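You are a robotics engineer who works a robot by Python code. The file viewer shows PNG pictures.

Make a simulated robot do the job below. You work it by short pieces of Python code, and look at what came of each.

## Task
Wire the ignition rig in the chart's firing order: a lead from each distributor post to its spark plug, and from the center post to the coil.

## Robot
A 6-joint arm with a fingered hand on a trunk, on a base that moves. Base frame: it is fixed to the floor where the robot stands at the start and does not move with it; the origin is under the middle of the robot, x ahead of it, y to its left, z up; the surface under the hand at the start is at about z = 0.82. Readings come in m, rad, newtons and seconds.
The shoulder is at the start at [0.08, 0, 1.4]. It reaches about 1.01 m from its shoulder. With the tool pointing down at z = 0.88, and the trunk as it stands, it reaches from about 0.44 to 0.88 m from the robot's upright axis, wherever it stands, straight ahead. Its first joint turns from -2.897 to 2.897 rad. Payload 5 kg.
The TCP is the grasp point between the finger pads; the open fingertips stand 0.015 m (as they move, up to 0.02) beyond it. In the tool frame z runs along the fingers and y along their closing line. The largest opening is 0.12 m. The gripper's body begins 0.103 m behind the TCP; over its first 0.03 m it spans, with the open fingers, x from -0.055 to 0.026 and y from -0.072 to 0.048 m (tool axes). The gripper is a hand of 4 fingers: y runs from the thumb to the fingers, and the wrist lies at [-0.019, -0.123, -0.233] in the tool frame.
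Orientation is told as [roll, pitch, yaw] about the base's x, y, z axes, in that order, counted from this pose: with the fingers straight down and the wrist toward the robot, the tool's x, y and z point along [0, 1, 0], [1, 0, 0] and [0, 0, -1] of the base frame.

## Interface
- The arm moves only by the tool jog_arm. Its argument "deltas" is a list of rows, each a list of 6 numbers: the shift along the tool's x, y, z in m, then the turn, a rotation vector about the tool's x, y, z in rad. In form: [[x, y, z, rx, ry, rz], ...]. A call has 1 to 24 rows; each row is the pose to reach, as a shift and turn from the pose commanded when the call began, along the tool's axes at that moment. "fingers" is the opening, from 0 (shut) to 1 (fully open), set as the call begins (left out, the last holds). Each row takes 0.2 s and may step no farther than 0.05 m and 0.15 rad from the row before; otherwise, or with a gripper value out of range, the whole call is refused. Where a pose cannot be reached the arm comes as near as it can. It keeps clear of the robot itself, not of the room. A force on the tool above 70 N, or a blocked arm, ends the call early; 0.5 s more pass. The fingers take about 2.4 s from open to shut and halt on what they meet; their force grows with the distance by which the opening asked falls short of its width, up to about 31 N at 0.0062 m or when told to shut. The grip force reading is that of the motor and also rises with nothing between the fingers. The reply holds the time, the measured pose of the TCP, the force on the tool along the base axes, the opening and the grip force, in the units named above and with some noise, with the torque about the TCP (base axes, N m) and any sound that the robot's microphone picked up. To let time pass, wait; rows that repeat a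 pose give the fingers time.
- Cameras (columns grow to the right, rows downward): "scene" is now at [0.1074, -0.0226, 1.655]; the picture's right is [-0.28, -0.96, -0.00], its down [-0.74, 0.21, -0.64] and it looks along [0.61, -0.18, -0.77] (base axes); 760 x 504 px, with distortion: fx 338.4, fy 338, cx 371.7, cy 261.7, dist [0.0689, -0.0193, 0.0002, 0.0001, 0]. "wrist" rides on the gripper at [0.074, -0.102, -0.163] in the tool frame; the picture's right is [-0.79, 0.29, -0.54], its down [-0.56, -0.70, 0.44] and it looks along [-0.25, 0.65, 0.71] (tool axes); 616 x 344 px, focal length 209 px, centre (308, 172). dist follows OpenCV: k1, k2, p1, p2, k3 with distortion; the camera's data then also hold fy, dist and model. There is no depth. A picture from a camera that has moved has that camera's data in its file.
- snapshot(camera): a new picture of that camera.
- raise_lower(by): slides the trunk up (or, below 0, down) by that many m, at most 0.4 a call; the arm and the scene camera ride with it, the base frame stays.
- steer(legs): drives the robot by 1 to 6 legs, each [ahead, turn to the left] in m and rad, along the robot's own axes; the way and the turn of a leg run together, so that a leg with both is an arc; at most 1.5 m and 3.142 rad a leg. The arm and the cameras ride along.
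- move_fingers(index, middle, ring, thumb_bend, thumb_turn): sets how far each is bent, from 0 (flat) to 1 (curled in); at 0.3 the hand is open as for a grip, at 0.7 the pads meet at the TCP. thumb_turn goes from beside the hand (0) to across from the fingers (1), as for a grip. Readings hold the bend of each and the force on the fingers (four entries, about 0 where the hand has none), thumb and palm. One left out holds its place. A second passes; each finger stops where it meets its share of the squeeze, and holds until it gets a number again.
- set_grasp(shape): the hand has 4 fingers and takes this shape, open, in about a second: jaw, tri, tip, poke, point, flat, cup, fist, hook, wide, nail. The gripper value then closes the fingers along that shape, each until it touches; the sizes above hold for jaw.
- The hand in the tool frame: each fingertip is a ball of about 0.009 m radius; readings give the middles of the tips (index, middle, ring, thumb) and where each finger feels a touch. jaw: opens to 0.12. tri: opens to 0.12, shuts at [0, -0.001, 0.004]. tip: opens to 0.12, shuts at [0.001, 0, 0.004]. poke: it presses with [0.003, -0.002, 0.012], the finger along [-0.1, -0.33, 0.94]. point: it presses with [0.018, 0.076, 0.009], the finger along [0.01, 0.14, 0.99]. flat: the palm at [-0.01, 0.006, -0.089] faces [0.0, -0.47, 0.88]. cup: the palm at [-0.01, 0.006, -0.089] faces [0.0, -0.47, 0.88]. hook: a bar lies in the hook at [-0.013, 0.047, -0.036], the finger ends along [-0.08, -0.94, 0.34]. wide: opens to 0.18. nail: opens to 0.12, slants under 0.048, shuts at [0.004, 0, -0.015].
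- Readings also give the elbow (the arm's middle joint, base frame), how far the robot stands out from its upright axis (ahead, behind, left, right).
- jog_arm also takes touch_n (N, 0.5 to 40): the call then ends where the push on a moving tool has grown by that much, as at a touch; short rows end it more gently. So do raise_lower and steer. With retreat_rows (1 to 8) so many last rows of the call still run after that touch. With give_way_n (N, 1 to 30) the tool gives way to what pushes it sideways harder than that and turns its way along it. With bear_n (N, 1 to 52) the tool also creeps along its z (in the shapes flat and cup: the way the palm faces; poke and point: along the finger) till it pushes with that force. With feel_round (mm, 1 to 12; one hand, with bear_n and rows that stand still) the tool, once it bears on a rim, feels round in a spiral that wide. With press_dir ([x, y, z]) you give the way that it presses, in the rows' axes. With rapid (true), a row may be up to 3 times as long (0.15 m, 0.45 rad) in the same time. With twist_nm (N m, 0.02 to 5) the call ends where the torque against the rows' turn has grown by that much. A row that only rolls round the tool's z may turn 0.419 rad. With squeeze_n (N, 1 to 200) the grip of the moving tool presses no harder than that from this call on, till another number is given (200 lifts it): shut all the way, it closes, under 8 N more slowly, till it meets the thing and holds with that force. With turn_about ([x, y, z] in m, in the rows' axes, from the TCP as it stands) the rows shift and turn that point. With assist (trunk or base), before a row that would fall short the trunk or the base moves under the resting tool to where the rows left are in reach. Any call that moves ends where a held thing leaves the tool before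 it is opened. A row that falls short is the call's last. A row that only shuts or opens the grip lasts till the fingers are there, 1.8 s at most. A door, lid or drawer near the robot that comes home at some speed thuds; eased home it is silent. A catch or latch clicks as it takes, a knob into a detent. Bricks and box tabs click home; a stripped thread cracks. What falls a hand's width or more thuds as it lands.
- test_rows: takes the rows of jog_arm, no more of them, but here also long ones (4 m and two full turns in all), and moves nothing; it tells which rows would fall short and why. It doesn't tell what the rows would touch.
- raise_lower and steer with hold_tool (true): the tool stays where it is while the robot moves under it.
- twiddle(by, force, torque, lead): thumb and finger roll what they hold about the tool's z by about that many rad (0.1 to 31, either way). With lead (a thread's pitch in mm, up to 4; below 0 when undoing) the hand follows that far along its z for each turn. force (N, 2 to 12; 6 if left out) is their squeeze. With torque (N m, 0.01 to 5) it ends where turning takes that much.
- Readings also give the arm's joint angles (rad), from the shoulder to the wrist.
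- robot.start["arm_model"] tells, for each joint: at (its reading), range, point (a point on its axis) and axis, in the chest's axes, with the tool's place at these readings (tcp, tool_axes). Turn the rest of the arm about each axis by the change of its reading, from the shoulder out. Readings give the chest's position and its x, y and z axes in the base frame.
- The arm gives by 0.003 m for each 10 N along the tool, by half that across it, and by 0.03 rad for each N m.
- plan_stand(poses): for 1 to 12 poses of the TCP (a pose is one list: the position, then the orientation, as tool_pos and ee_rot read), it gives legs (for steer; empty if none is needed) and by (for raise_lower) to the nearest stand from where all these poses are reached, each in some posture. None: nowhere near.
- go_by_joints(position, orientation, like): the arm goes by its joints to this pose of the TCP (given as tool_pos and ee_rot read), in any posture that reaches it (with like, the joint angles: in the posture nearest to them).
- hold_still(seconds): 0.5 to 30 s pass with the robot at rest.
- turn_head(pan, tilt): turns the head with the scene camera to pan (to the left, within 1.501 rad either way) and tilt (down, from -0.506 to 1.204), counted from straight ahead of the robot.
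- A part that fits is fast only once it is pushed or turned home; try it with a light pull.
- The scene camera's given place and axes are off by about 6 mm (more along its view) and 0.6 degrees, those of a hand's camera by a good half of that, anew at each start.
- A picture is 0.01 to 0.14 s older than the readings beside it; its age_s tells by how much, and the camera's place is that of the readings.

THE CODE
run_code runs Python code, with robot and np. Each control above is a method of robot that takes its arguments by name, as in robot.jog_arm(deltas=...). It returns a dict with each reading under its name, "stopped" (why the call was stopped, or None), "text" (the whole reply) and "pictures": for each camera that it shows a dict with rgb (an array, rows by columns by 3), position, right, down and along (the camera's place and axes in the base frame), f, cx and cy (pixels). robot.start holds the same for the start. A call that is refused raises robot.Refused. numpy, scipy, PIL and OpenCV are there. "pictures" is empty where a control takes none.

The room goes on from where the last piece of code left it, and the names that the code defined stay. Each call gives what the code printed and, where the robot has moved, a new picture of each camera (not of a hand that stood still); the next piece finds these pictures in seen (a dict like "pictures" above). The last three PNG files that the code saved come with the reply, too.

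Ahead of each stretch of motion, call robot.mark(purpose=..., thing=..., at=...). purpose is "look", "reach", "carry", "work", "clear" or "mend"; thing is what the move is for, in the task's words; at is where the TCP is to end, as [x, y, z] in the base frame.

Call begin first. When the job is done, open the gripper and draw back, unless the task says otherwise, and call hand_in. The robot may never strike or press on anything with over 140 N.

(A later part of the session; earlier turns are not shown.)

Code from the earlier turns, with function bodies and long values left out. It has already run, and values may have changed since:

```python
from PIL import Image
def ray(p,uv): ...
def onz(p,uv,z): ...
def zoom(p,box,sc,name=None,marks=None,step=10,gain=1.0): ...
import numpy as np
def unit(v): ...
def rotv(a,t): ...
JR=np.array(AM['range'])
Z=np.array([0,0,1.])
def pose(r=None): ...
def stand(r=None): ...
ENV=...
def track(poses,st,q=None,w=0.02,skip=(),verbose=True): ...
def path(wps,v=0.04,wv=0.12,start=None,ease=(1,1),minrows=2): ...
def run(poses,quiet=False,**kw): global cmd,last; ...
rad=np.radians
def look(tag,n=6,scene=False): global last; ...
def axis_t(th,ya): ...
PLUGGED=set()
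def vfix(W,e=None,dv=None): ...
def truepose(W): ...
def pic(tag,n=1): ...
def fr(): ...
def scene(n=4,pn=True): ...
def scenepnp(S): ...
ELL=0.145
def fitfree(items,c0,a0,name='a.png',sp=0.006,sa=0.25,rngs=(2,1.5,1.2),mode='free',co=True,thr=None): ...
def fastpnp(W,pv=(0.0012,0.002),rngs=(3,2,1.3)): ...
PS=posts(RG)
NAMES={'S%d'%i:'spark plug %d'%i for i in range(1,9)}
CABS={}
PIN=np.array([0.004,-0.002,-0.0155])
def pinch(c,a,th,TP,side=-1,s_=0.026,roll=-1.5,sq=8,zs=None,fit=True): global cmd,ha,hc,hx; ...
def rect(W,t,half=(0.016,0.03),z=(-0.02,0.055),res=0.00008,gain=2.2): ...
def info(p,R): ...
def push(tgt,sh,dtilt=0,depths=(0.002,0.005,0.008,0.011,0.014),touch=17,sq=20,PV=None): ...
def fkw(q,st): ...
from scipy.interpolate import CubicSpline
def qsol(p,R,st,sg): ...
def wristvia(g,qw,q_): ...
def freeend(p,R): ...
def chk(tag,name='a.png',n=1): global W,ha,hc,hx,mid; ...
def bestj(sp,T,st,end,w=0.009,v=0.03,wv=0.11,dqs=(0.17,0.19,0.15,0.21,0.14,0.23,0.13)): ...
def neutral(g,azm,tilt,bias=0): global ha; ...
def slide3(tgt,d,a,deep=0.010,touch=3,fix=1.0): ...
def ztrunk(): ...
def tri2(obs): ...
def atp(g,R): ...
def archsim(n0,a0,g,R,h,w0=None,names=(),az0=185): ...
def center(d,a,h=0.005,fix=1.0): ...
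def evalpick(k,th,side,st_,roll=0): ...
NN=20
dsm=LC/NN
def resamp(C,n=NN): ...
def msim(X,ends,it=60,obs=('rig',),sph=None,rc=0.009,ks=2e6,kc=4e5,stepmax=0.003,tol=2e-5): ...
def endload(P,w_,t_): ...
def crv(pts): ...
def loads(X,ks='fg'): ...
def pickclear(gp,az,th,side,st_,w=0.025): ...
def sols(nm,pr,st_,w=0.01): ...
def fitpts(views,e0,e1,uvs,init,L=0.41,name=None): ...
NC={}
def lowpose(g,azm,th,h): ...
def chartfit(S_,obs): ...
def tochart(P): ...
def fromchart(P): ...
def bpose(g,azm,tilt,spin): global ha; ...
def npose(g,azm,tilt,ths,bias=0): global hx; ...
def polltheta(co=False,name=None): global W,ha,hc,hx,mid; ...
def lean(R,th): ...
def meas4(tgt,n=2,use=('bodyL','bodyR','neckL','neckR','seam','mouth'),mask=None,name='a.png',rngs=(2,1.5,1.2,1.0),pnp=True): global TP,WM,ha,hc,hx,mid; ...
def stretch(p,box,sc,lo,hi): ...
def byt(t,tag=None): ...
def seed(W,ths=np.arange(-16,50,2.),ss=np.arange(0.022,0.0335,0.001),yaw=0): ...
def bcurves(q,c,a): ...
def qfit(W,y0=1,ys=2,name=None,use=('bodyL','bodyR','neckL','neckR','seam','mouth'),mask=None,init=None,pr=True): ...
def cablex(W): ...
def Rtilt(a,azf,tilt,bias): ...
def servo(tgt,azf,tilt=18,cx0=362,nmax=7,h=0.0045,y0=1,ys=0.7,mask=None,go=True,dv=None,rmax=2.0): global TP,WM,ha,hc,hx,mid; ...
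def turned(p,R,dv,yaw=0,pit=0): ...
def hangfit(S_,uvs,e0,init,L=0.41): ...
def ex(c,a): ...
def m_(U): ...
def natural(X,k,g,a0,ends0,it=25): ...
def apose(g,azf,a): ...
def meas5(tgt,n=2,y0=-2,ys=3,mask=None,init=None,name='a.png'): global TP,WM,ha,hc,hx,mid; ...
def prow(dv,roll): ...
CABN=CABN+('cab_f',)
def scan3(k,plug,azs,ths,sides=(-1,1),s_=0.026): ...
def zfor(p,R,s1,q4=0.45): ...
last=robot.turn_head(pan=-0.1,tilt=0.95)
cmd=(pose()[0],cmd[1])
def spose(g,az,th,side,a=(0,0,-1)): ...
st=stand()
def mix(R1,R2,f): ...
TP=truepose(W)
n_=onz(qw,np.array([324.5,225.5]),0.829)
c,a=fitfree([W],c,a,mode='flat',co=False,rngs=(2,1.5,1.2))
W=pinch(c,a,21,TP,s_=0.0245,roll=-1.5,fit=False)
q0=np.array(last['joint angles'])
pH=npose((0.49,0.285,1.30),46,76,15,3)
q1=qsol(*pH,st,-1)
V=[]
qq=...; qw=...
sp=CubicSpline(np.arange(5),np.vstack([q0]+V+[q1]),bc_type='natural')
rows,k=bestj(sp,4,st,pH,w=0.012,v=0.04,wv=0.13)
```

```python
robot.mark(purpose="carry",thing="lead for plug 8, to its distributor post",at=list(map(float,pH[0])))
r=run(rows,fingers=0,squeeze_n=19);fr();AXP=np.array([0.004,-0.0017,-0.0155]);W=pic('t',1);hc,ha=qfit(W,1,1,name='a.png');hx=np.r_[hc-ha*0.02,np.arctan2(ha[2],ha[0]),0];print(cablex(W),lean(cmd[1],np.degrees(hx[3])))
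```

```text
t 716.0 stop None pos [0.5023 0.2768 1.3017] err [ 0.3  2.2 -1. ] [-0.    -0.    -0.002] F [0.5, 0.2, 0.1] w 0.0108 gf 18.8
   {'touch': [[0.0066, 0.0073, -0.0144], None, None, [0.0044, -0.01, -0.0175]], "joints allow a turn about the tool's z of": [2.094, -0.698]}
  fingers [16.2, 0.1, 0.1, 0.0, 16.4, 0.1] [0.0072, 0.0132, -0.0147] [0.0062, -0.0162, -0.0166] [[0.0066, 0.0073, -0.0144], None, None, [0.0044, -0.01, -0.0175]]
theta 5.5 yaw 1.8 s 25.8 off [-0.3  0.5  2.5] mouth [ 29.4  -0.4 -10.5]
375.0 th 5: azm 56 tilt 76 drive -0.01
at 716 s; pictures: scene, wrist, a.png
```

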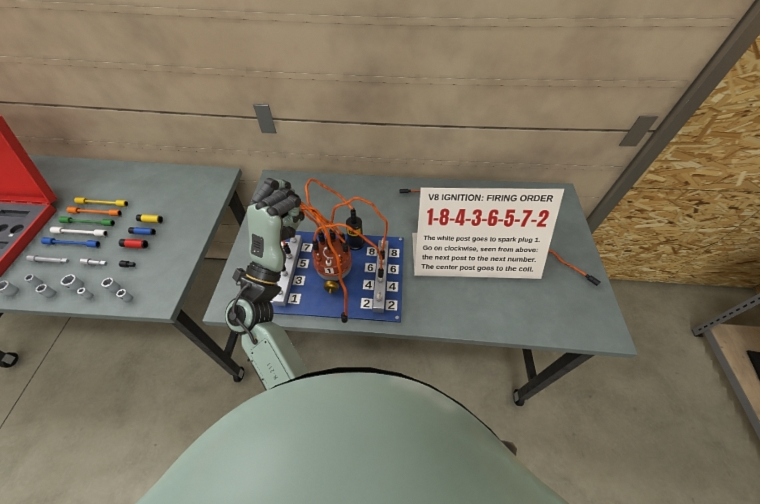

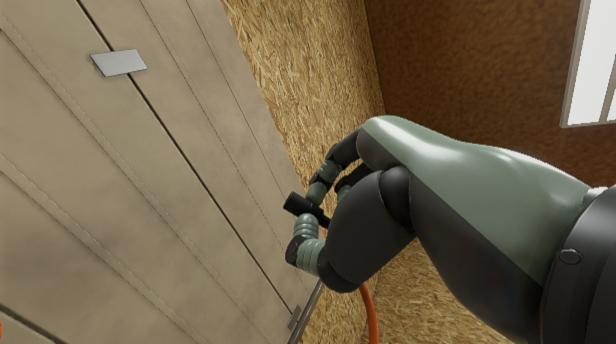

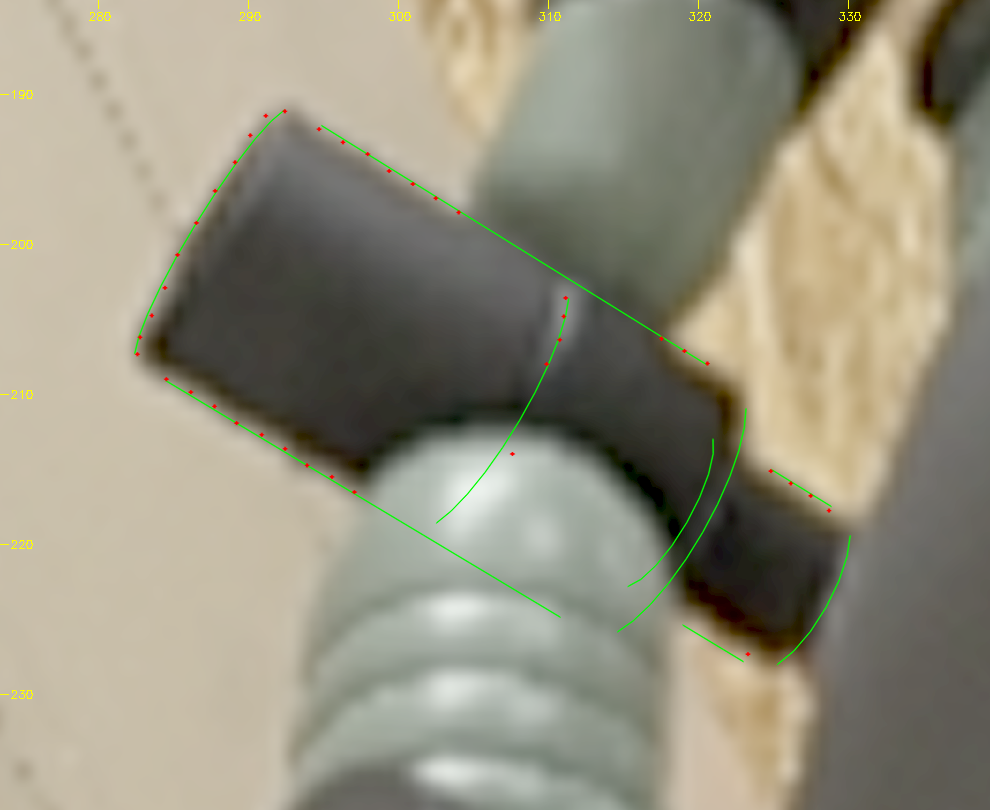

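```python
def thumbmask(U):
    return (np.hypot((U[:,0]-307.5)/14.5,(U[:,1]-226.5)/15)<1)|((U[:,1]>227)&(np.abs(U[:,0]-307.5)<14.5))|(U[:,0]>334.5-(U[:,1]-208)*0.33-1.2)
AXP=np.array([0.0055,-0.0014,-0.0155]);hc,ha=qfit(W,1,1)
def tpose(g,azf,tilt,bias,a=None):
    R=Rtilt(ha if a is None else a,azf,tilt,bias);return (np.array(g)-R@AXP,R)
wp=[tpose((0.495,0.295,1.18),-37,54,13),tpose((0.525,0.302,1.075),-38,33,13)]
a_=axis_t(rad(14),0);R=Rtilt(a_,-39,18,10);wp.append((PS['P1']+[0,0,0.009]-R@(AXP+a_*0.025),R))
for w_ in wp: print(info(*w_),np.round(freeend(*w_),3),lean(w_[1],np.degrees(hx[3])))
rows=path(wp,v=0.025,wv=0.09);k=track(rows,st,w=0.009)
for th in(10,25):
    a_=axis_t(rad(th),0);c_=AXP+a_*0.025;o=[]
    for z,f in((0.004,0),(-0.0005,0.35),(-0.005,0.77),(-0.01,1),(-0.02,1)):
        R=Rtilt(a_,-39,18*(1-f),8);o.append((PS['P1']+[0,0,z]-R@c_,R))
    track(o,st,w=0.009,q=qsol(*o[0],st,-1))
```

```text
theta 9.6 yaw -0.4 s 24.9 off [ 0.   0.  -0.2] mouth [ 30.1  -1.6 -11.5]
boot azm 40 tilt 54 | fingers az -35 down -5 [0.352 0.175 0.824] th 5: azm 45 tilt 54 drive -0.17
boot azm 39 tilt 33 | fingers az -35 down 1 [0.371 0.177 0.756] th 5: azm 47 tilt 33 drive -0.11
boot azm 55 tilt 17 | fingers az -35 down 10 [0.456 0.123 0.724] th 5: azm 69 tilt 18 drive 0.28
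rows 15 joint margin 0.32 (4, 1) max dq 0.08 end q [-0.4   0.16  0.    1.18 -1.97 -0.63  0.82] 
 clear [(0.0128, 'cab_f', 'index', 14), (0.0185, 'rig', 'index', 14), (0.0331, 'cab_a', 'itip', 14), (0.0462, 'cab_d', 'index', 14), (0.0554, 'cab_e', 'itip', 14), (0.066, 'cab_c', 'itip', 14)]
rows 5 joint margin 0.46 (2, 1) max dq 0.30 end q [-0.42  0.21  0.    1.14 -1.64 -0.61  0.29] 
 clear [(0.0029, 'rig', 'itip', 4), (0.01, 'cab_f', 'index', 2), (0.0338, 'cab_a', 'itip', 0), (0.0449, 'cab_d', 'index', 2), (0.0573, 'cab_e', 'itip', 0), (0.0679, 'cab_c', 'itip', 0)]
rows 5 joint margin 0.44 (2, 1) max dq 0.32 end q [-0.37  0.2   0.    1.32 -1.02 -0.59 -0.17] 
 clear [(0.0028, 'rig', 'itip', 4), (0.0095, 'cab_f', 'index', 2), (0.0337, 'cab_a', 'itip', 0), (0.041, 'cab_d', 'curl', 3), (0.0523, 'cab_e', 'curl', 1), (0.0581, 'cab_c', 'curl', 2)]
at 716 s; pictures: none, as the robot has not moved
```

```python
def qpoll(y0=1,ys=1):
    global hc,ha,hx,W
    W=pic('t',1);hc,ha=qfit(W,y0,ys,pr=False);th=np.degrees(np.arctan2(ha[2],abs(ha[0])));hx=np.r_[hc-ha*0.02,rad(th),0]
    print('t %.1f th %.1f s %.1f'%(last['t'],th,(hc-AXP)@ha*1000),'cx',cablex(W),'gf',last['grasp_force'],last.get('touch'));return th
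robot.mark(purpose="carry",thing="boot of plug 8's lead, onto its distributor post",at=list(map(float,PS['P1']+[0,0,0.03])))
ha=axis_t(rad(8),0);run(path([tpose((0.495,0.295,1.18),-37,54,14)],v=0.03,wv=0.1,ease=(1,1)),quiet=True);th=qpoll()
assert -5<th<35
run(path([tpose((0.527,0.302,1.072),-38,33,13,axis_t(rad(th),0))],v=0.03,wv=0.1),quiet=True);th=qpoll()
assert -5<th<40
servo('P1',-39,cx0=392,y0=1,ys=0.8,dv=np.zeros(6),rmax=2.6);fr()
W=look('a',2);fastpnp(W);TP=truepose(W);Image.fromarray(rect(W,PS['P1'],z=(-0.03,0.05))).save('c.png');hc,ha=qfit(W,ys=3,name='a.png');print(np.round((TP[0]+TP[1]@hc-PS['P1'])*1000,1),np.round(TP[1]@ha,2))
```

```text
t 718.0 th 11.2 s 25.1 cx 382.0 gf 18.8 [[0.0058, 0.0073, -0.0149], None, None, [0.006, -0.0096, -0.0172]]
t 720.2 th 17.4 s 25.3 cx 379.0 gf 19.2 [[0.0079, 0.0068, -0.0151], None, None, [0.005, -0.0091, -0.016]]
t 720.2 th 17.6 yaw 1.5 s 25.3 d [-38.4  13.1  68.2] cx 386.0 rate 9.0 gf 19.2
t 723.6 th 19.8 yaw 1.7 s 25.6 d [2.4 0.  9. ] cx 367.0 rate 9.0 gf 18.2
t 724.4 th 19.1 yaw 1.7 s 25.6 d [ 0.3 -0.4  4.1] cx 367.0 rate -1.0 gf 19.3
t 726.7 stop stopped in row 6: the force on the tool changed by as much as was asked; the commanded pose now lies on the row's line, as far along as the tool got pos [0.59   0.2881 0.9996] err [0. 0. 0.] [0. 0. 0.] F [-0.9, -0.8, 0.3] w 0.01 gf 18.6
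   {'touch': [[0.0074, 0.0075, -0.015], None, None, [0.0048, -0.0096, -0.0158]], "joints allow a turn about the tool's z of": [0.0, -1.92], 'stopped in row 6': "the force on the tool changed by as much as was asked; the commanded pose now lies on the row's line, as far along as the tool got"}
slid stopped in row 6: the force on the tool changed by as much as was asked; the commanded pose now lies on the row's line, as far along as the tool got
  fingers [17.4, 0.1, 0.1, 0.0, 17.7, 0.0] [0.0072, 0.0132, -0.0147] [0.0048, -0.016, -0.0175] [[0.0074, 0.0075, -0.015], None, None, [0.0048, -0.0096, -0.0158]]
theta -7.6 yaw -3.0 s 29.8 off [-0.1  0.4 -1. ] mouth [ 34.9  -2.6 -20.5]
[-14.3   8.9  -9.6] [-0.4   0.21 -0.89]
at 727 s; pictures: scene, wrist, b.png, c.png, a.png
```

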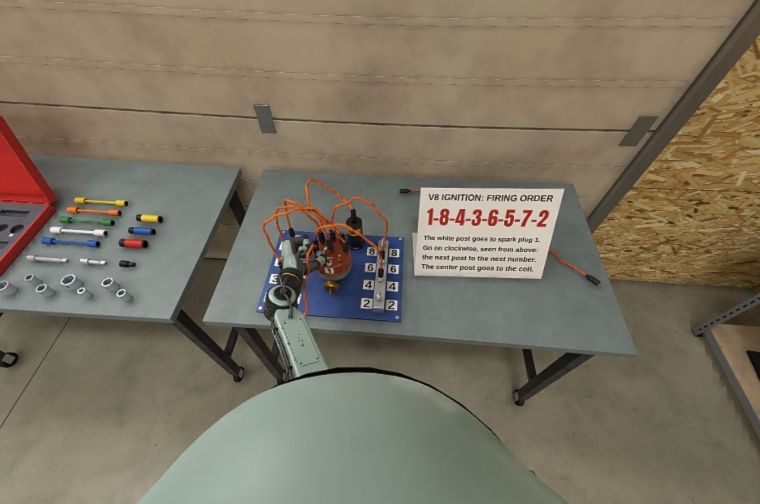

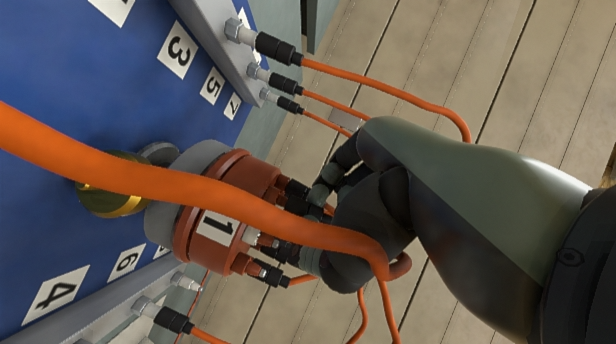

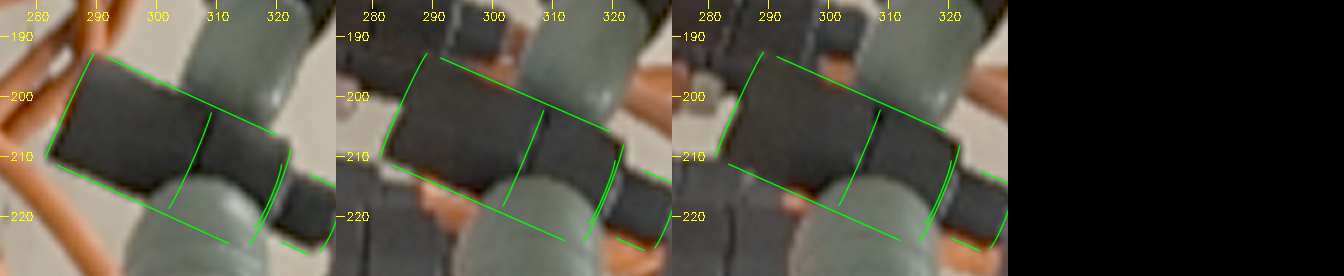

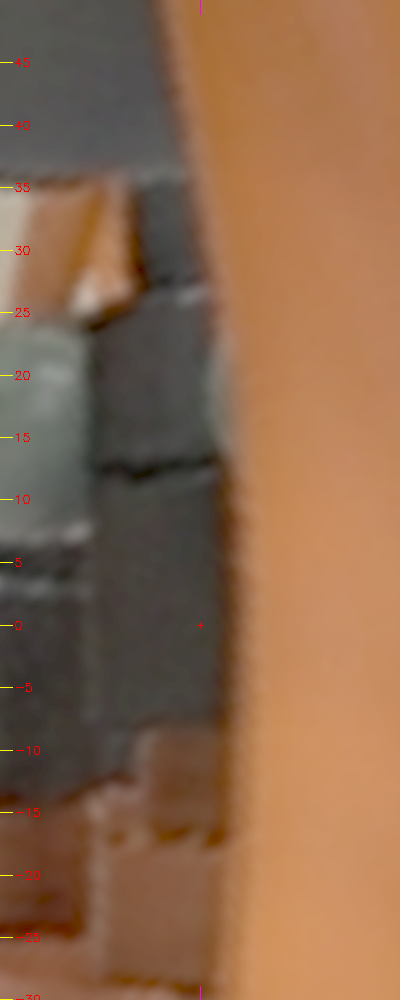

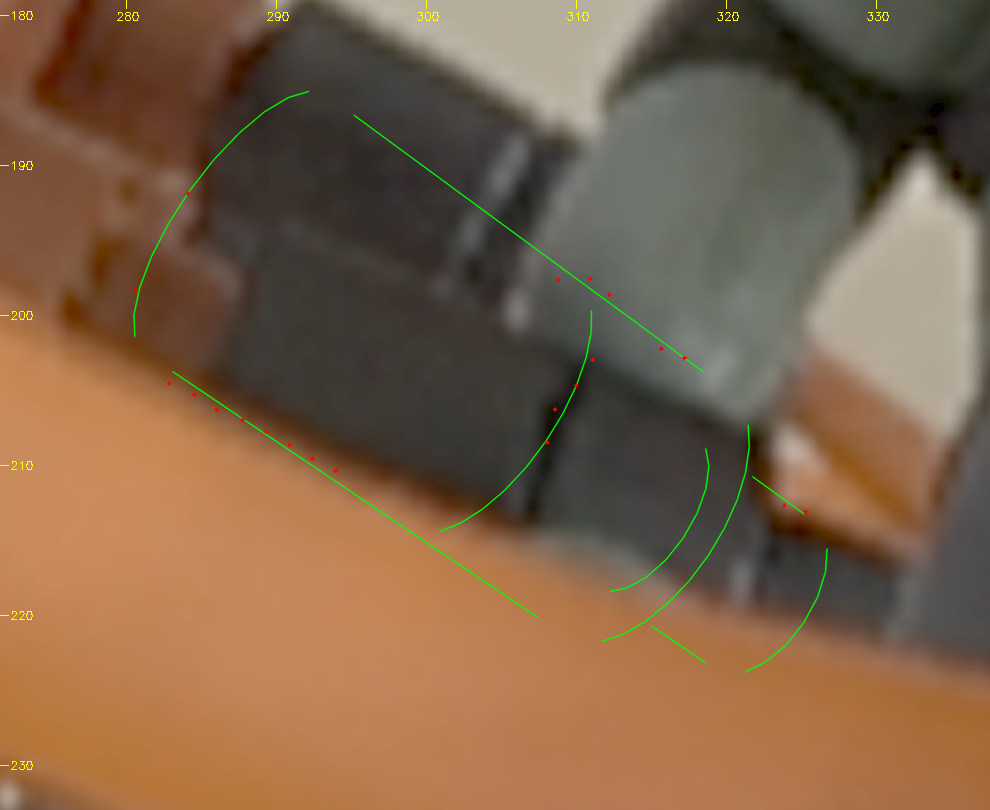

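```python
import inspect
print(pose(),stand())
```

```text
(array([0.59  , 0.2881, 0.9996]), array([[-0.2712,  0.6158,  0.7398],
       [ 0.1712,  0.7872, -0.5924],
       [-0.9472, -0.034 , -0.3189]])) (-0.114, 0.0697, np.float64(0.1751935512329411), 1.5511)
at 727 s; pictures: none, as the robot has not moved
```

```python
ha=axis_t(rad(20),0);hc=AXP+ha*0.0255;mid=AXP.copy()
W=look('p1pre',3);fastpnp(W);Image.fromarray(rect(W,PS['P1'],z=(-0.035,0.05))).save('a.png')
Image.fromarray(W['rgb'].astype(np.uint8)).resize((1232,688),Image.LANCZOS).save('b.png')
TP=truepose(W);print((TP[0]+TP[1]@hc-PS['P1'])*1000,TP[1]@ha, last['grasp_force'],last.get('force'))
print(list(last.keys()))
```

```text
[-1.6894  0.922  -8.0323] [ 0.0004 -0.0423 -0.9991] 18.6 None
['stopped', 'text', 't', 'tool_pos', 'ee_rot', 'wrist_force', 'ft_torque', 'gripper_width', 'grasp_force', 'shape', 'bend', 'finger forces', 'fingertips', 'touch', 'joint angles', 'elbow', "joints allow a turn about the tool's z of", 'trunk travel left (down, up)', 'robot x, y, heading', 'stands out', 'chest position', 'chest axes', 'head pan, tilt', 'stopped in row 6', 'pictures']
at 730 s; pictures: a.png, b.png
```

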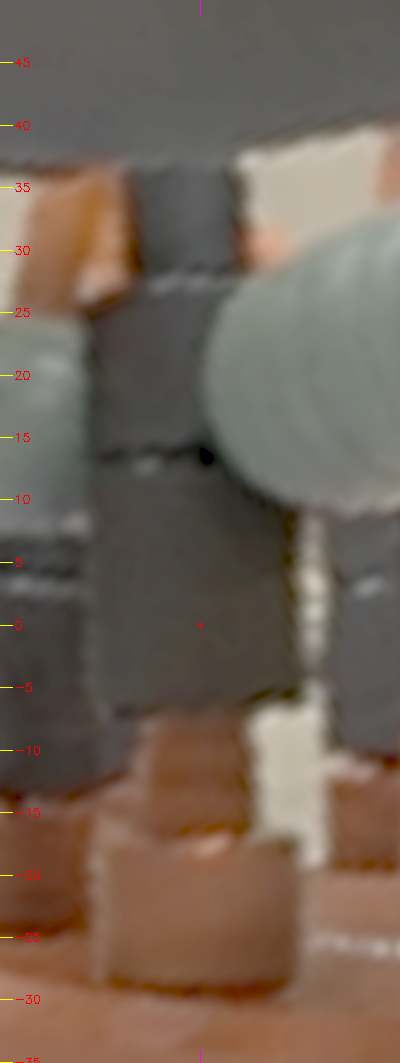

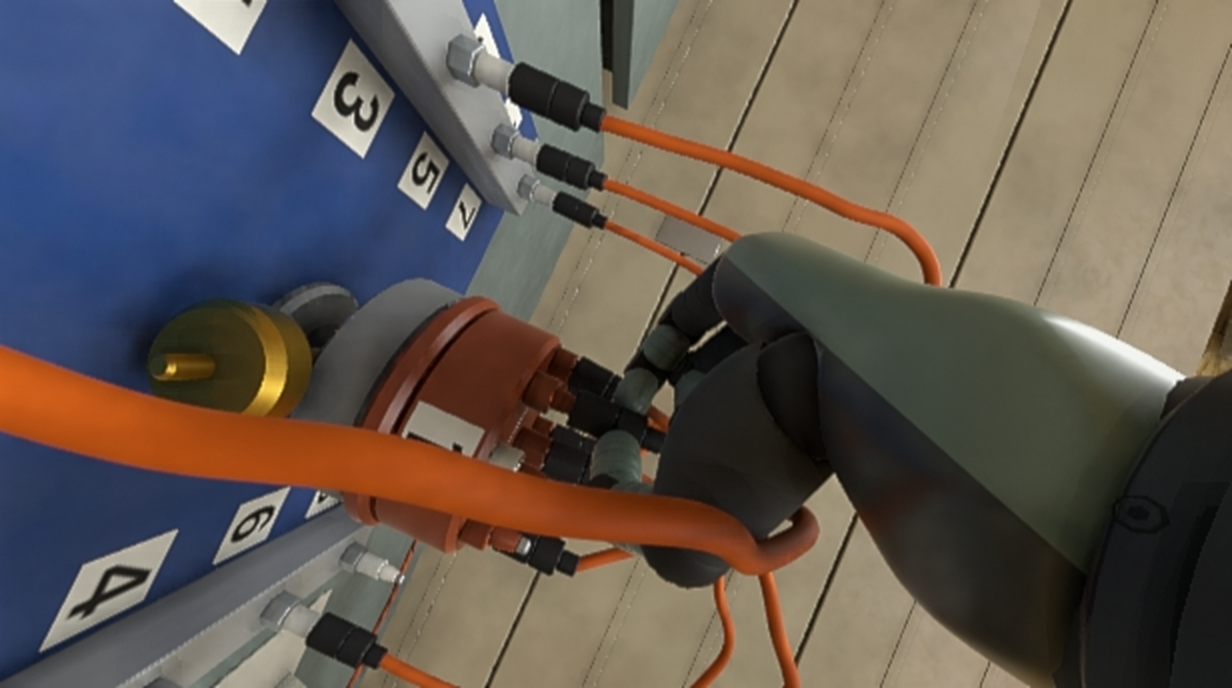

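```python
r=push('P1',(0,0,0),0,depths=(.003,.006,.009,.012,.014),touch=17,sq=22)
print(r['stopped'],last['wrist_force'],last['grasp_force'])
W=pic('p1post',3);fastpnp(W);Image.fromarray(rect(W,PS['P1'],z=(-0.035,0.05))).save('a.png')
```

```text
t 731.4 stop None pos [0.5902 0.289  0.9921] err [0.2 0.9 6.5] [ 0.006 -0.002  0.002] F [-1.2, 1.7, 13.2] w 0.0099 gf 21.7
   {'touch': [[0.004, 0.0069, -0.015], None, None, [0.0007, -0.01, -0.0171]], "joints allow a turn about the tool's z of": [0.0, -1.92]}
  fingers [20.4, 0.1, 0.0, 0.0, 20.9, 0.2] [0.0049, 0.013, -0.015] [0.0011, -0.0164, -0.0172] [[0.004, 0.0069, -0.015], None, None, [0.0007, -0.01, -0.0171]]
HEARD []
None [-1.2, 1.7, 13.2] 21.7
at 731 s; pictures: scene, wrist, a.png
```

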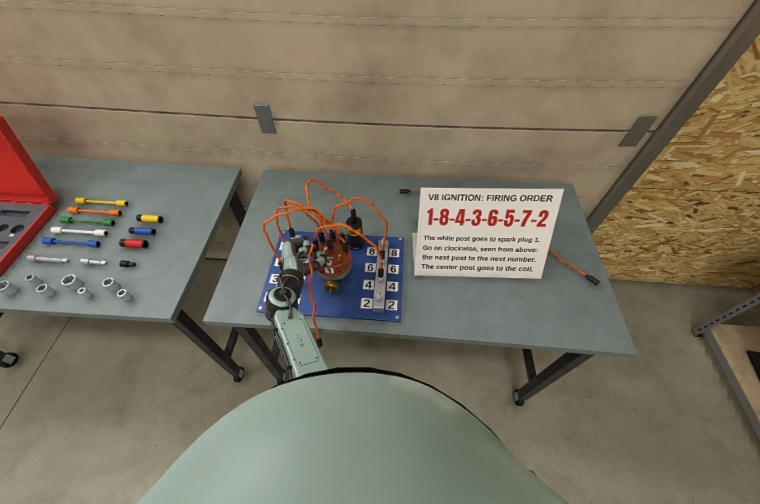

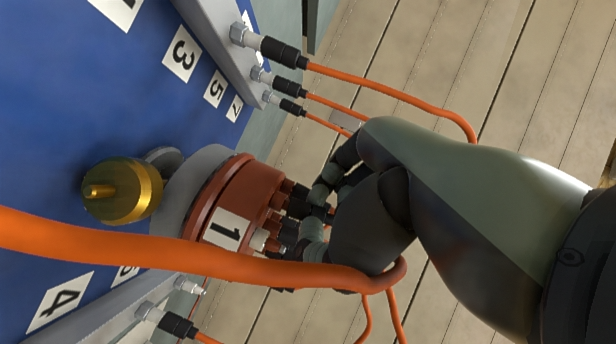

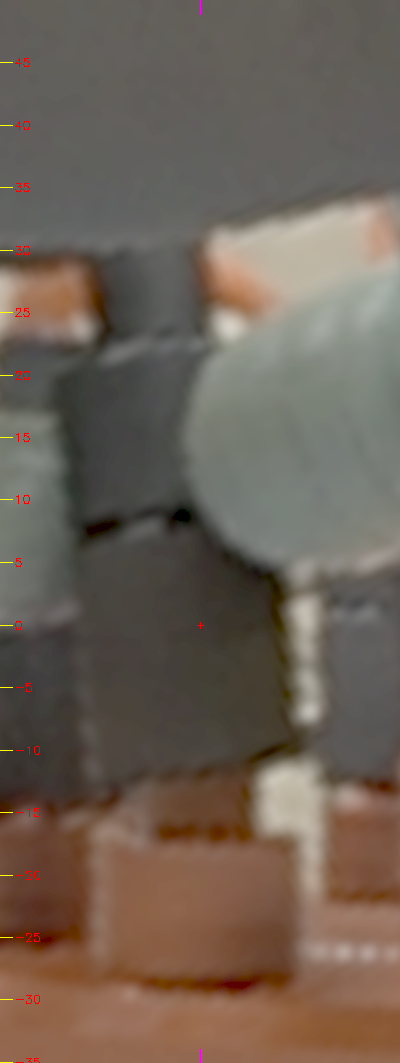

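```python
p0,Rk=cmd;g0=p0+Rk@AXP;yh=unit(Rk[:,1]*[1,1,0]);ax=np.cross(Z,-yh)
def prow(dz,f):
    Rn=rotv(ax,rad(5)*f)@Rk;return (g0-yh*0.0038*f+[0,0,dz]-Rn@AXP,Rn)
rows=[prow(0.003,0.4),prow(0.003,1),prow(0.001,1),prow(-0.001,1),prow(-0.003,1),prow(-0.005,1)]
robot.mark(purpose="work",thing="push the boot home on "+NAMES['P1'],at=list(map(float,rows[-1][0])))
r=run(rows,fingers=0,squeeze_n=22);fr();print([l for l in r['text'].split('\n') if 'heard' in l])
W=pic('p1post2',3);fastpnp(W);Image.fromarray(rect(W,PS['P1'],z=(-0.035,0.05))).save('a.png')
```

```text
t 732.9 stop None pos [0.5875 0.2875 0.9877] err [-0.1  2.4  7. ] [ 0.005 -0.006 -0.007] F [0.5, 3.2, 15.1] w 0.0098 gf 22.2
   {'touch': [[0.0039, 0.0068, -0.0152], None, None, [0.0008, -0.0095, -0.0169]], "joints allow a turn about the tool's z of": [0.0, 0.0], 'heard': 'snap'}
  fingers [22.8, 0.1, 0.0, 0.1, 19.6, 0.0] [0.0049, 0.013, -0.015] [0.0011, -0.0164, -0.0172] [[0.0039, 0.0068, -0.0152], None, None, [0.0008, -0.0095, -0.0169]]
['heard: snap']
at 733 s; pictures: scene, wrist, a.png
```

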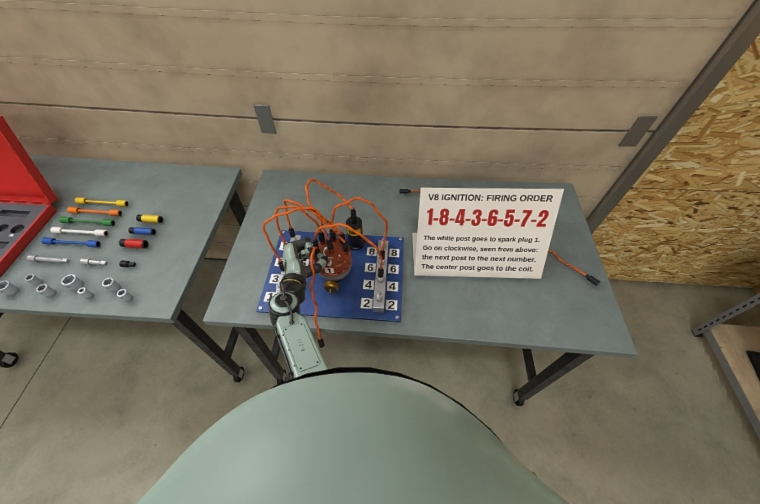

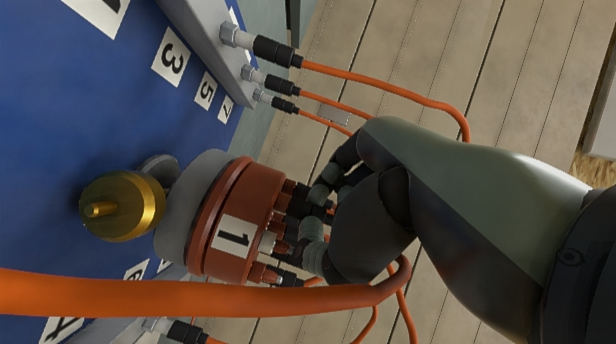

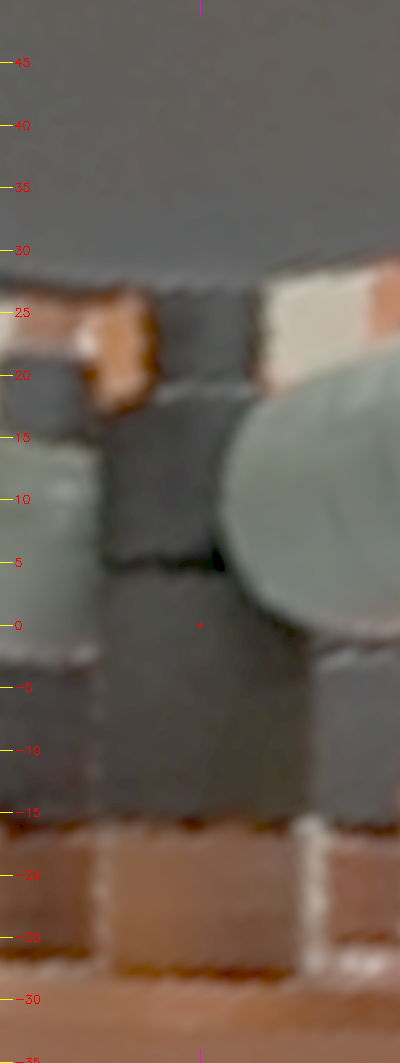

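```python
PLUGGED.add('P1')
S=scene(6)
Image.fromarray(np.clip(S['rgb'],0,255).astype(np.uint8)[170:380,240:420]).resize((900,1050),Image.LANCZOS).save('a.png')
```

```text
at 735 s; pictures: a.png
```

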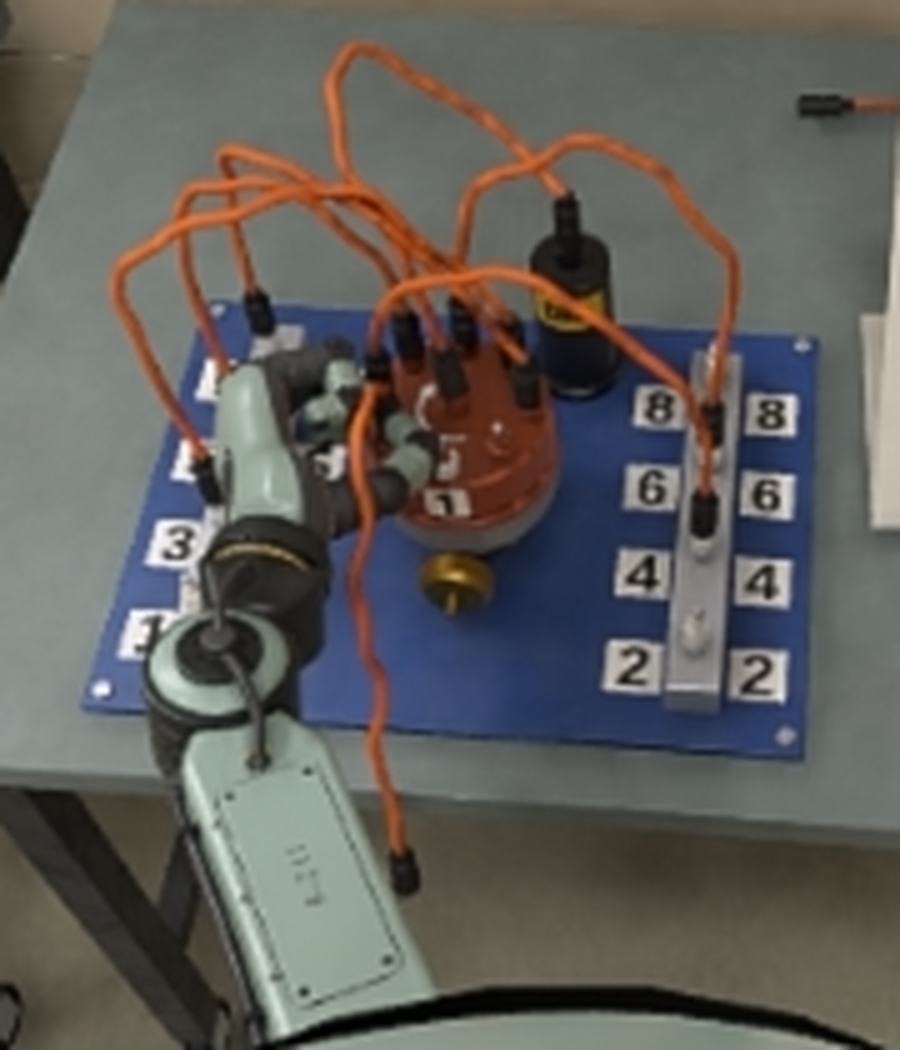

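```python
st=stand();p0,Rk=cmd;pu=p0+[0,0,0.007];zt=Rk[:,2]
print({k:np.round(v,3) for k,v in PS.items()})
print(np.round(last['joint angles'],2),JR)
for dv1,y1,dv2,y2 in [((-0.03,0.02,0.012),0,(-0.11,0.06,0.03),10),((-0.03,0.02,0.012),5,(-0.12,0.05,0.03),20),((-0.033,0.016,0.010),8,(-0.13,0.05,0.02),25),((-0.035,0.014,0.010),10,(-0.14,0.05,0.02),30)]:
    rows=path([turned(pu,Rk,np.array(dv1)*0.45,y1*0.3),turned(pu,Rk,dv1,y1),turned(pu,Rk,dv2,y2)],v=0.025,start=(pu,Rk))
    t=track(rows,st,w=0.019)
```

```text
{'S1': array([0.505, 0.421, 0.907]), 'S2': array([0.506, 0.106, 0.907]), 'S3': array([0.575, 0.421, 0.907]), 'S4': array([0.576, 0.106, 0.907]), 'S5': array([0.646, 0.422, 0.907]), 'S6': array([0.646, 0.106, 0.907]), 'S7': array([0.716, 0.422, 0.907]), 'S8': array([0.716, 0.106, 0.907]), 'P0': array([0.565, 0.263, 0.983]), 'P1': array([0.578, 0.296, 0.983]), 'P2': array([0.611, 0.309, 0.983]), 'P3': array([0.643, 0.296, 0.983]), 'P4': array([0.657, 0.263, 0.983]), 'P5': array([0.643, 0.231, 0.983]), 'P6': array([0.611, 0.217, 0.983]), 'P7': array([0.578, 0.231, 0.983]), 'C': array([0.611, 0.263, 0.989]), 'coil': array([0.749, 0.209, 0.98 ])}
[-0.38  0.19  0.    1.24 -1.38 -0.54  0.16] [[-2.8623  2.8623]
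 [-1.1519  2.1642]
 [ 0.      0.    ]
 [ 0.0349  2.5656]
 [-2.8623  2.8623]
 [-2.0071  2.0071]
 [-3.002   3.002 ]]
rows 8 joint margin 0.24 (7, 1) max dq 0.06 end q [-0.58 -0.03  0.    1.6  -1.17 -0.6  -0.09] 
 clear [(-0.0019, 'rig', 'itip', 0), (0.0225, 'cab_f', 'index', 0), (0.0467, 'cab_d', 'index', 2), (0.0492, 'cab_a', 'ttip', 0), (0.0712, 'cab_e', 'curl', 0), (0.0778, 'cab_c', 'curl', 0)]
rows 8 joint margin 0.15 (7, 1) max dq 0.10 end q [-0.48 -0.12  0.    1.68 -0.9  -0.36 -0.4 ] 
 clear [(-0.0017, 'rig', 'itip', 0), (0.0229, 'cab_f', 'index', 0), (0.0493, 'cab_a', 'ttip', 0), (0.0494, 'cab_d', 'index', 2), (0.0713, 'cab_e', 'ttip', 0), (0.0783, 'cab_c', 'curl', 0)]
rows 8 joint margin 0.12 (7, 1) max dq 0.16 end q [-0.44 -0.15  0.    1.69 -0.68 -0.25 -0.63] 
 clear [(-0.0023, 'rig', 'itip', 0), (0.0238, 'cab_f', 'index', 0), (0.05, 'cab_a', 'ttip', 0), (0.0544, 'cab_d', 'index', 1), (0.0716, 'cab_e', 'ttip', 0), (0.079, 'cab_c', 'curl', 0)]
rows 9 joint margin 0.09 (8, 1) max dq 0.27 end q [-0.39 -0.18  0.    1.72 -0.13 -0.19 -1.19] 
 clear [(-0.0029, 'rig', 'itip', 0), (0.0235, 'cab_f', 'index', 0), (0.0496, 'cab_a', 'ttip', 0), (0.0563, 'cab_d', 'index', 0), (0.0711, 'cab_e', 'ttip', 0), (0.0787, 'cab_c', 'curl', 0)]
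at 735 s; pictures: none, as the robot has not moved
```

```python
rows=path([turned(pu,Rk,(-0.014,0.010,0.006),0),turned(pu,Rk,(-0.035,0.026,0.014),0),turned(pu,Rk,(-0.105,0.085,0.03),4)],v=0.028,start=(pu,Rk))
t=track(rows,st,w=0.019)
robot.mark(purpose="clear",thing="lead boot on "+NAMES['P1'],at=list(map(float,rows[-1][0])))
run([(pu,Rk)]*3,fingers=0.14,quiet=True);r=run(rows)
W=pic('doneP1',4);fastpnp(W);Image.fromarray(rect(W,PS['P1'],z=(-0.035,0.05))).save('a.png')
S=scene(6)
zoom(S,(240,170,420,380),5,'b.png');pass
```

```text
rows 7 joint margin 0.34 (6, 1) max dq 0.06 end q [-0.67  0.07  0.    1.49 -1.26 -0.77  0.03] 
 clear [(-0.0008, 'rig', 'itip', 0), (0.0237, 'cab_f', 'index', 0), (0.0428, 'cab_d', 'index', 2), (0.0506, 'cab_a', 'ttip', 0), (0.0727, 'cab_e', 'ttip', 0), (0.0791, 'cab_c', 'curl', 0)]
t 737.7 stop None pos [0.4838 0.3712 1.0163] err [ 0.6  0.1 -1.4] [-0.001 -0.004 -0.004] F [0.2, -0.4, -0.4] w 0.0183 gf 0.1
   {"joints allow a turn about the tool's z of": [1.222, -2.443]}
at 739 s; pictures: scene, wrist, a.png, b.png
```

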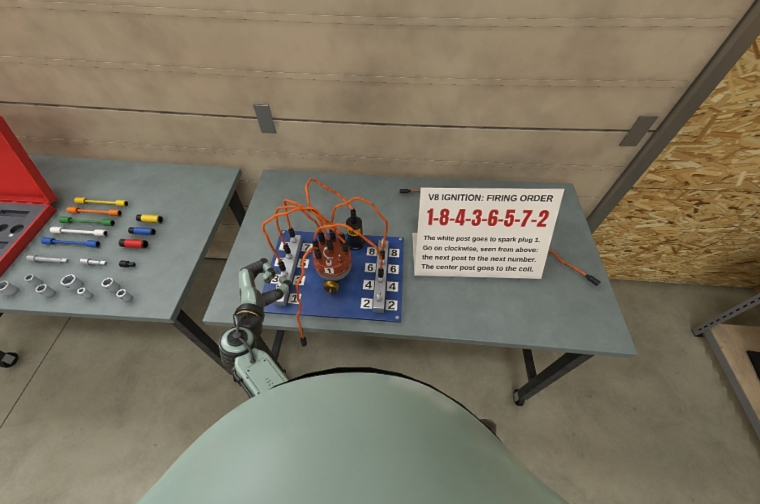

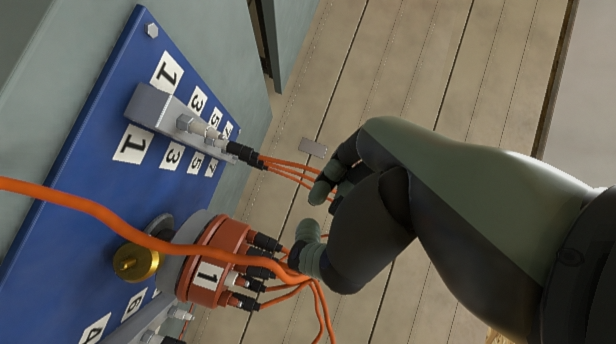

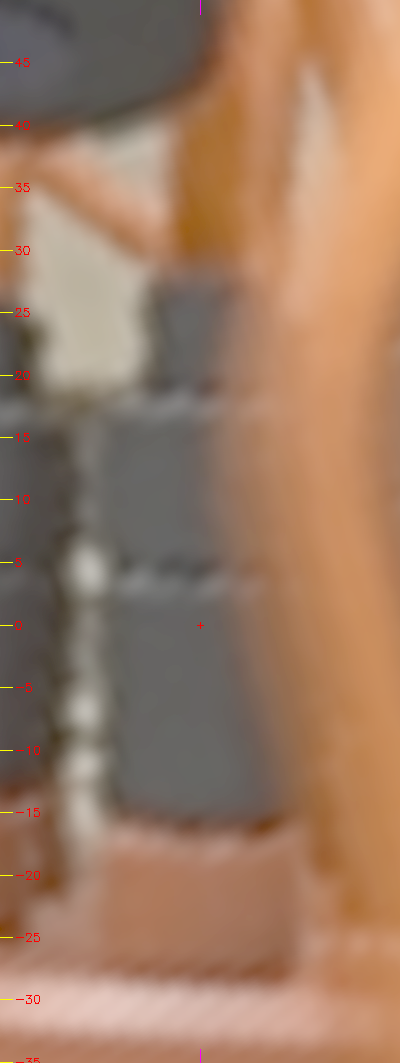

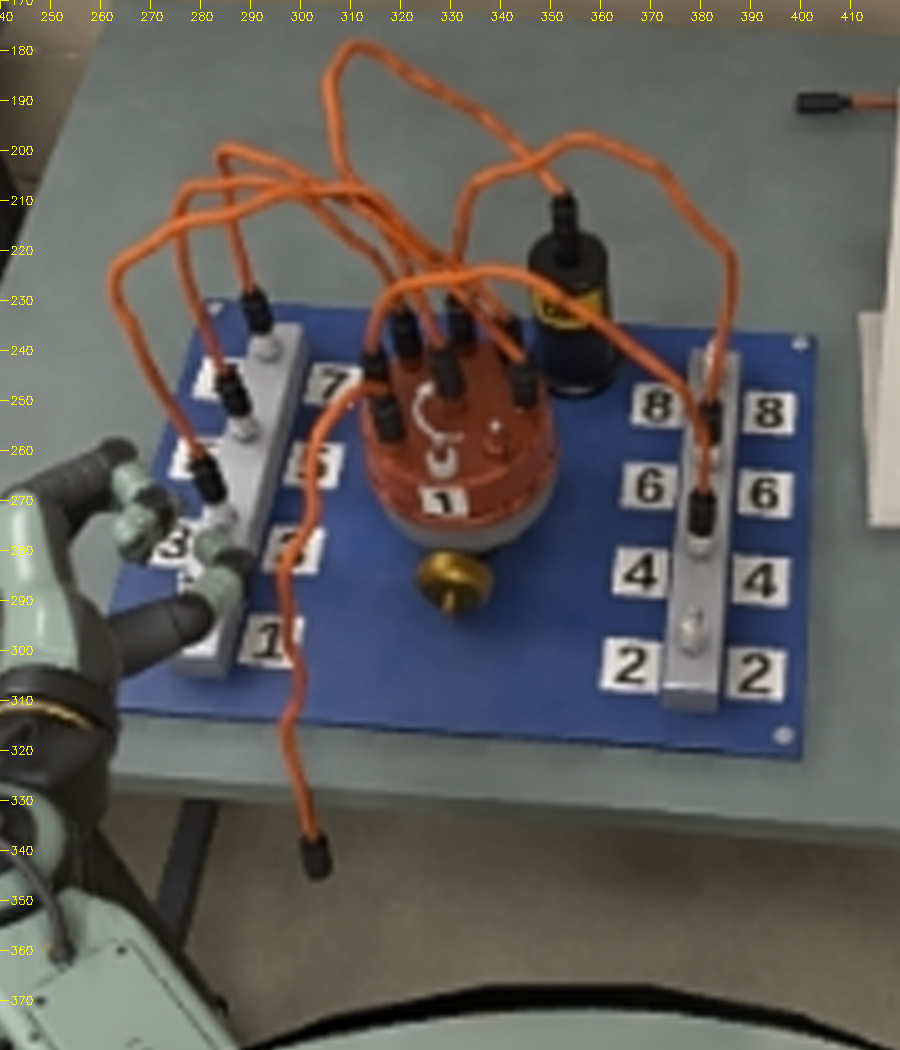

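```python
scenepnp(S);Sv=vfix(S)
for uv in [(303.7,345),(302.7,337),(297.5,318)]:
    r_=unit(ray(Sv,uv)[0]);print(uv,[np.round(Sv['position']+r_*(x-Sv['position'][0])/r_[0],3) for x in(0.37,0.38,0.39,0.40,0.41)])
```

```text
(303.7, 345) [array([0.37 , 0.331, 0.778]), array([0.38 , 0.338, 0.75 ]), array([0.39 , 0.345, 0.723]), array([0.4  , 0.351, 0.695]), array([0.41 , 0.358, 0.668])]
(302.7, 337) [array([0.37 , 0.323, 0.844]), array([0.38 , 0.329, 0.818]), array([0.39 , 0.336, 0.792]), array([0.4  , 0.342, 0.767]), array([0.41 , 0.349, 0.741])]
(297.5, 318) [array([0.37 , 0.314, 0.975]), array([0.38 , 0.32 , 0.953]), array([0.39 , 0.326, 0.931]), array([0.4  , 0.333, 0.909]), array([0.41 , 0.339, 0.887])]
at 739 s; pictures: none, as the robot has not moved
```

```python
scan3('S8',[],range(-20,131,10),(25,35,45,55,65))
print(CABN,[ (k,np.round(CABS[k][[0,len(CABS[k])//4,len(CABS[k])//2,3*len(CABS[k])//4,-1]],3).tolist()) for k in 'bfa'])
print(NN,dsm,ELL,list(NC.keys()),list(ENV.keys()))
```

```text
S8 side -1 th 25 0:1/c51/b-14 10:0/c46/b-15 90:4/c-3/b19 100:4/c8/b26 110:4/c14/b31 120:4/c18/b37 130:4/c26/b43
S8 side -1 th 35 -10:4/c57/b-15 0:4/c51/b-17 10:4/c46/b-15 20:4/c41/b-17 30:4/c28/b-17 40:0/c11/b-12 90:4/c-9/b16 100:4/c7/b22 110:4/c16/b25 120:4/c20/b30 130:4/c25/b35
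S8 side -1 th 45 -10:5/c56/b-19 0:5/c51/b-16 10:5/c46/b-15 20:5/c39/b-17 30:5/c24/b-17 40:5/c10/b-11 50:3/c-5/b-6 90:5/c-13/b11 100:5/c3/b16 110:5/c22/b20 120:5/c25/b23 130:5/c27/b27
S8 side -1 th 55 -10:5/c55/b-19 0:5/c50/b-17 10:5/c45/b-15 20:5/c33/b-12 30:5/c18/b-8 40:5/c3/b-10 50:5/c-10/b-4 90:5/c-12/b8 100:5/c6/b10 110:5/c27/b12 120:5/c33/b16 130:5/c33/b20
S8 side -1 th 65 -20:5/c59/b-16 -10:5/c54/b-15 0:5/c45/b-8 10:5/c34/b-4 20:5/c21/b0 30:5/c9/b0 40:5/c-6/b-2 80:3/c-9/b1 90:5/c9/b7 100:5/c27/b9 110:5/c45/b8 120:5/c43/b7 130:5/c42/b9
S8 side 1 th 25 70:3/c-10/b6 80:3/c-15/b14
S8 side 1 th 35 10:1/c41/b-9 40:0/c13/f-16 50:0/c4/b-5 60:0/c0/b0 70:4/c-6/b4 80:4/c-14/b12
S8 side 1 th 45 10:4/c42/b-19 40:4/c16/b-14 50:4/c5/b-6 60:3/c0/b0 70:4/c-2/b3 80:4/c-9/b9 90:4/c-12/b16
S8 side 1 th 55 0:1/c44/f-15 10:5/c43/f-15 50:5/c10/b-7 60:5/c4/b0 70:5/c3/b3 80:5/c0/b7 90:5/c-4/b13 100:5/c-13/b20 110:5/c-17/b26
S8 side 1 th 65 -10:5/c46/b-15 50:5/c16/b-18 60:5/c10/b-9 70:5/c9/b0 80:5/c9/b6 90:5/c6/b10 100:5/c2/b17 110:5/c-1/b24 120:5/c-10/b30 130:5/c-15/b37
('cab_a', 'cab_b', 'cab_c', 'cab_d', 'cab_e', 'cab_f') [('b', [[0.646, 0.106, 0.932], [0.659, 0.097, 1.036], [0.667, 0.15, 1.124], [0.668, 0.239, 1.099], [0.657, 0.263, 1.01]]), ('f', [[0.611, 0.309, 1.01], [0.587, 0.269, 1.101], [0.571, 0.177, 1.109], [0.577, 0.114, 1.028], [0.576, 0.106, 0.932]]), ('a', [[0.611, 0.263, 1.016], [0.641, 0.303, 1.099], [0.729, 0.33, 1.126], [0.771, 0.281, 1.065], [0.749, 0.209, 1.007]])]
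20 0.020499999999999997 0.145 ['a', 'b', 'c', 'd', 'e', 'f'] ['table', 'chart', 'foot', 'door', 'table2', 'rig', 'board', 'cab_b', 'cab_a', 'cab_e', 'cab_c', 'cab_d', 'cab_f']
at 739 s; pictures: none, as the robot has not moved
```

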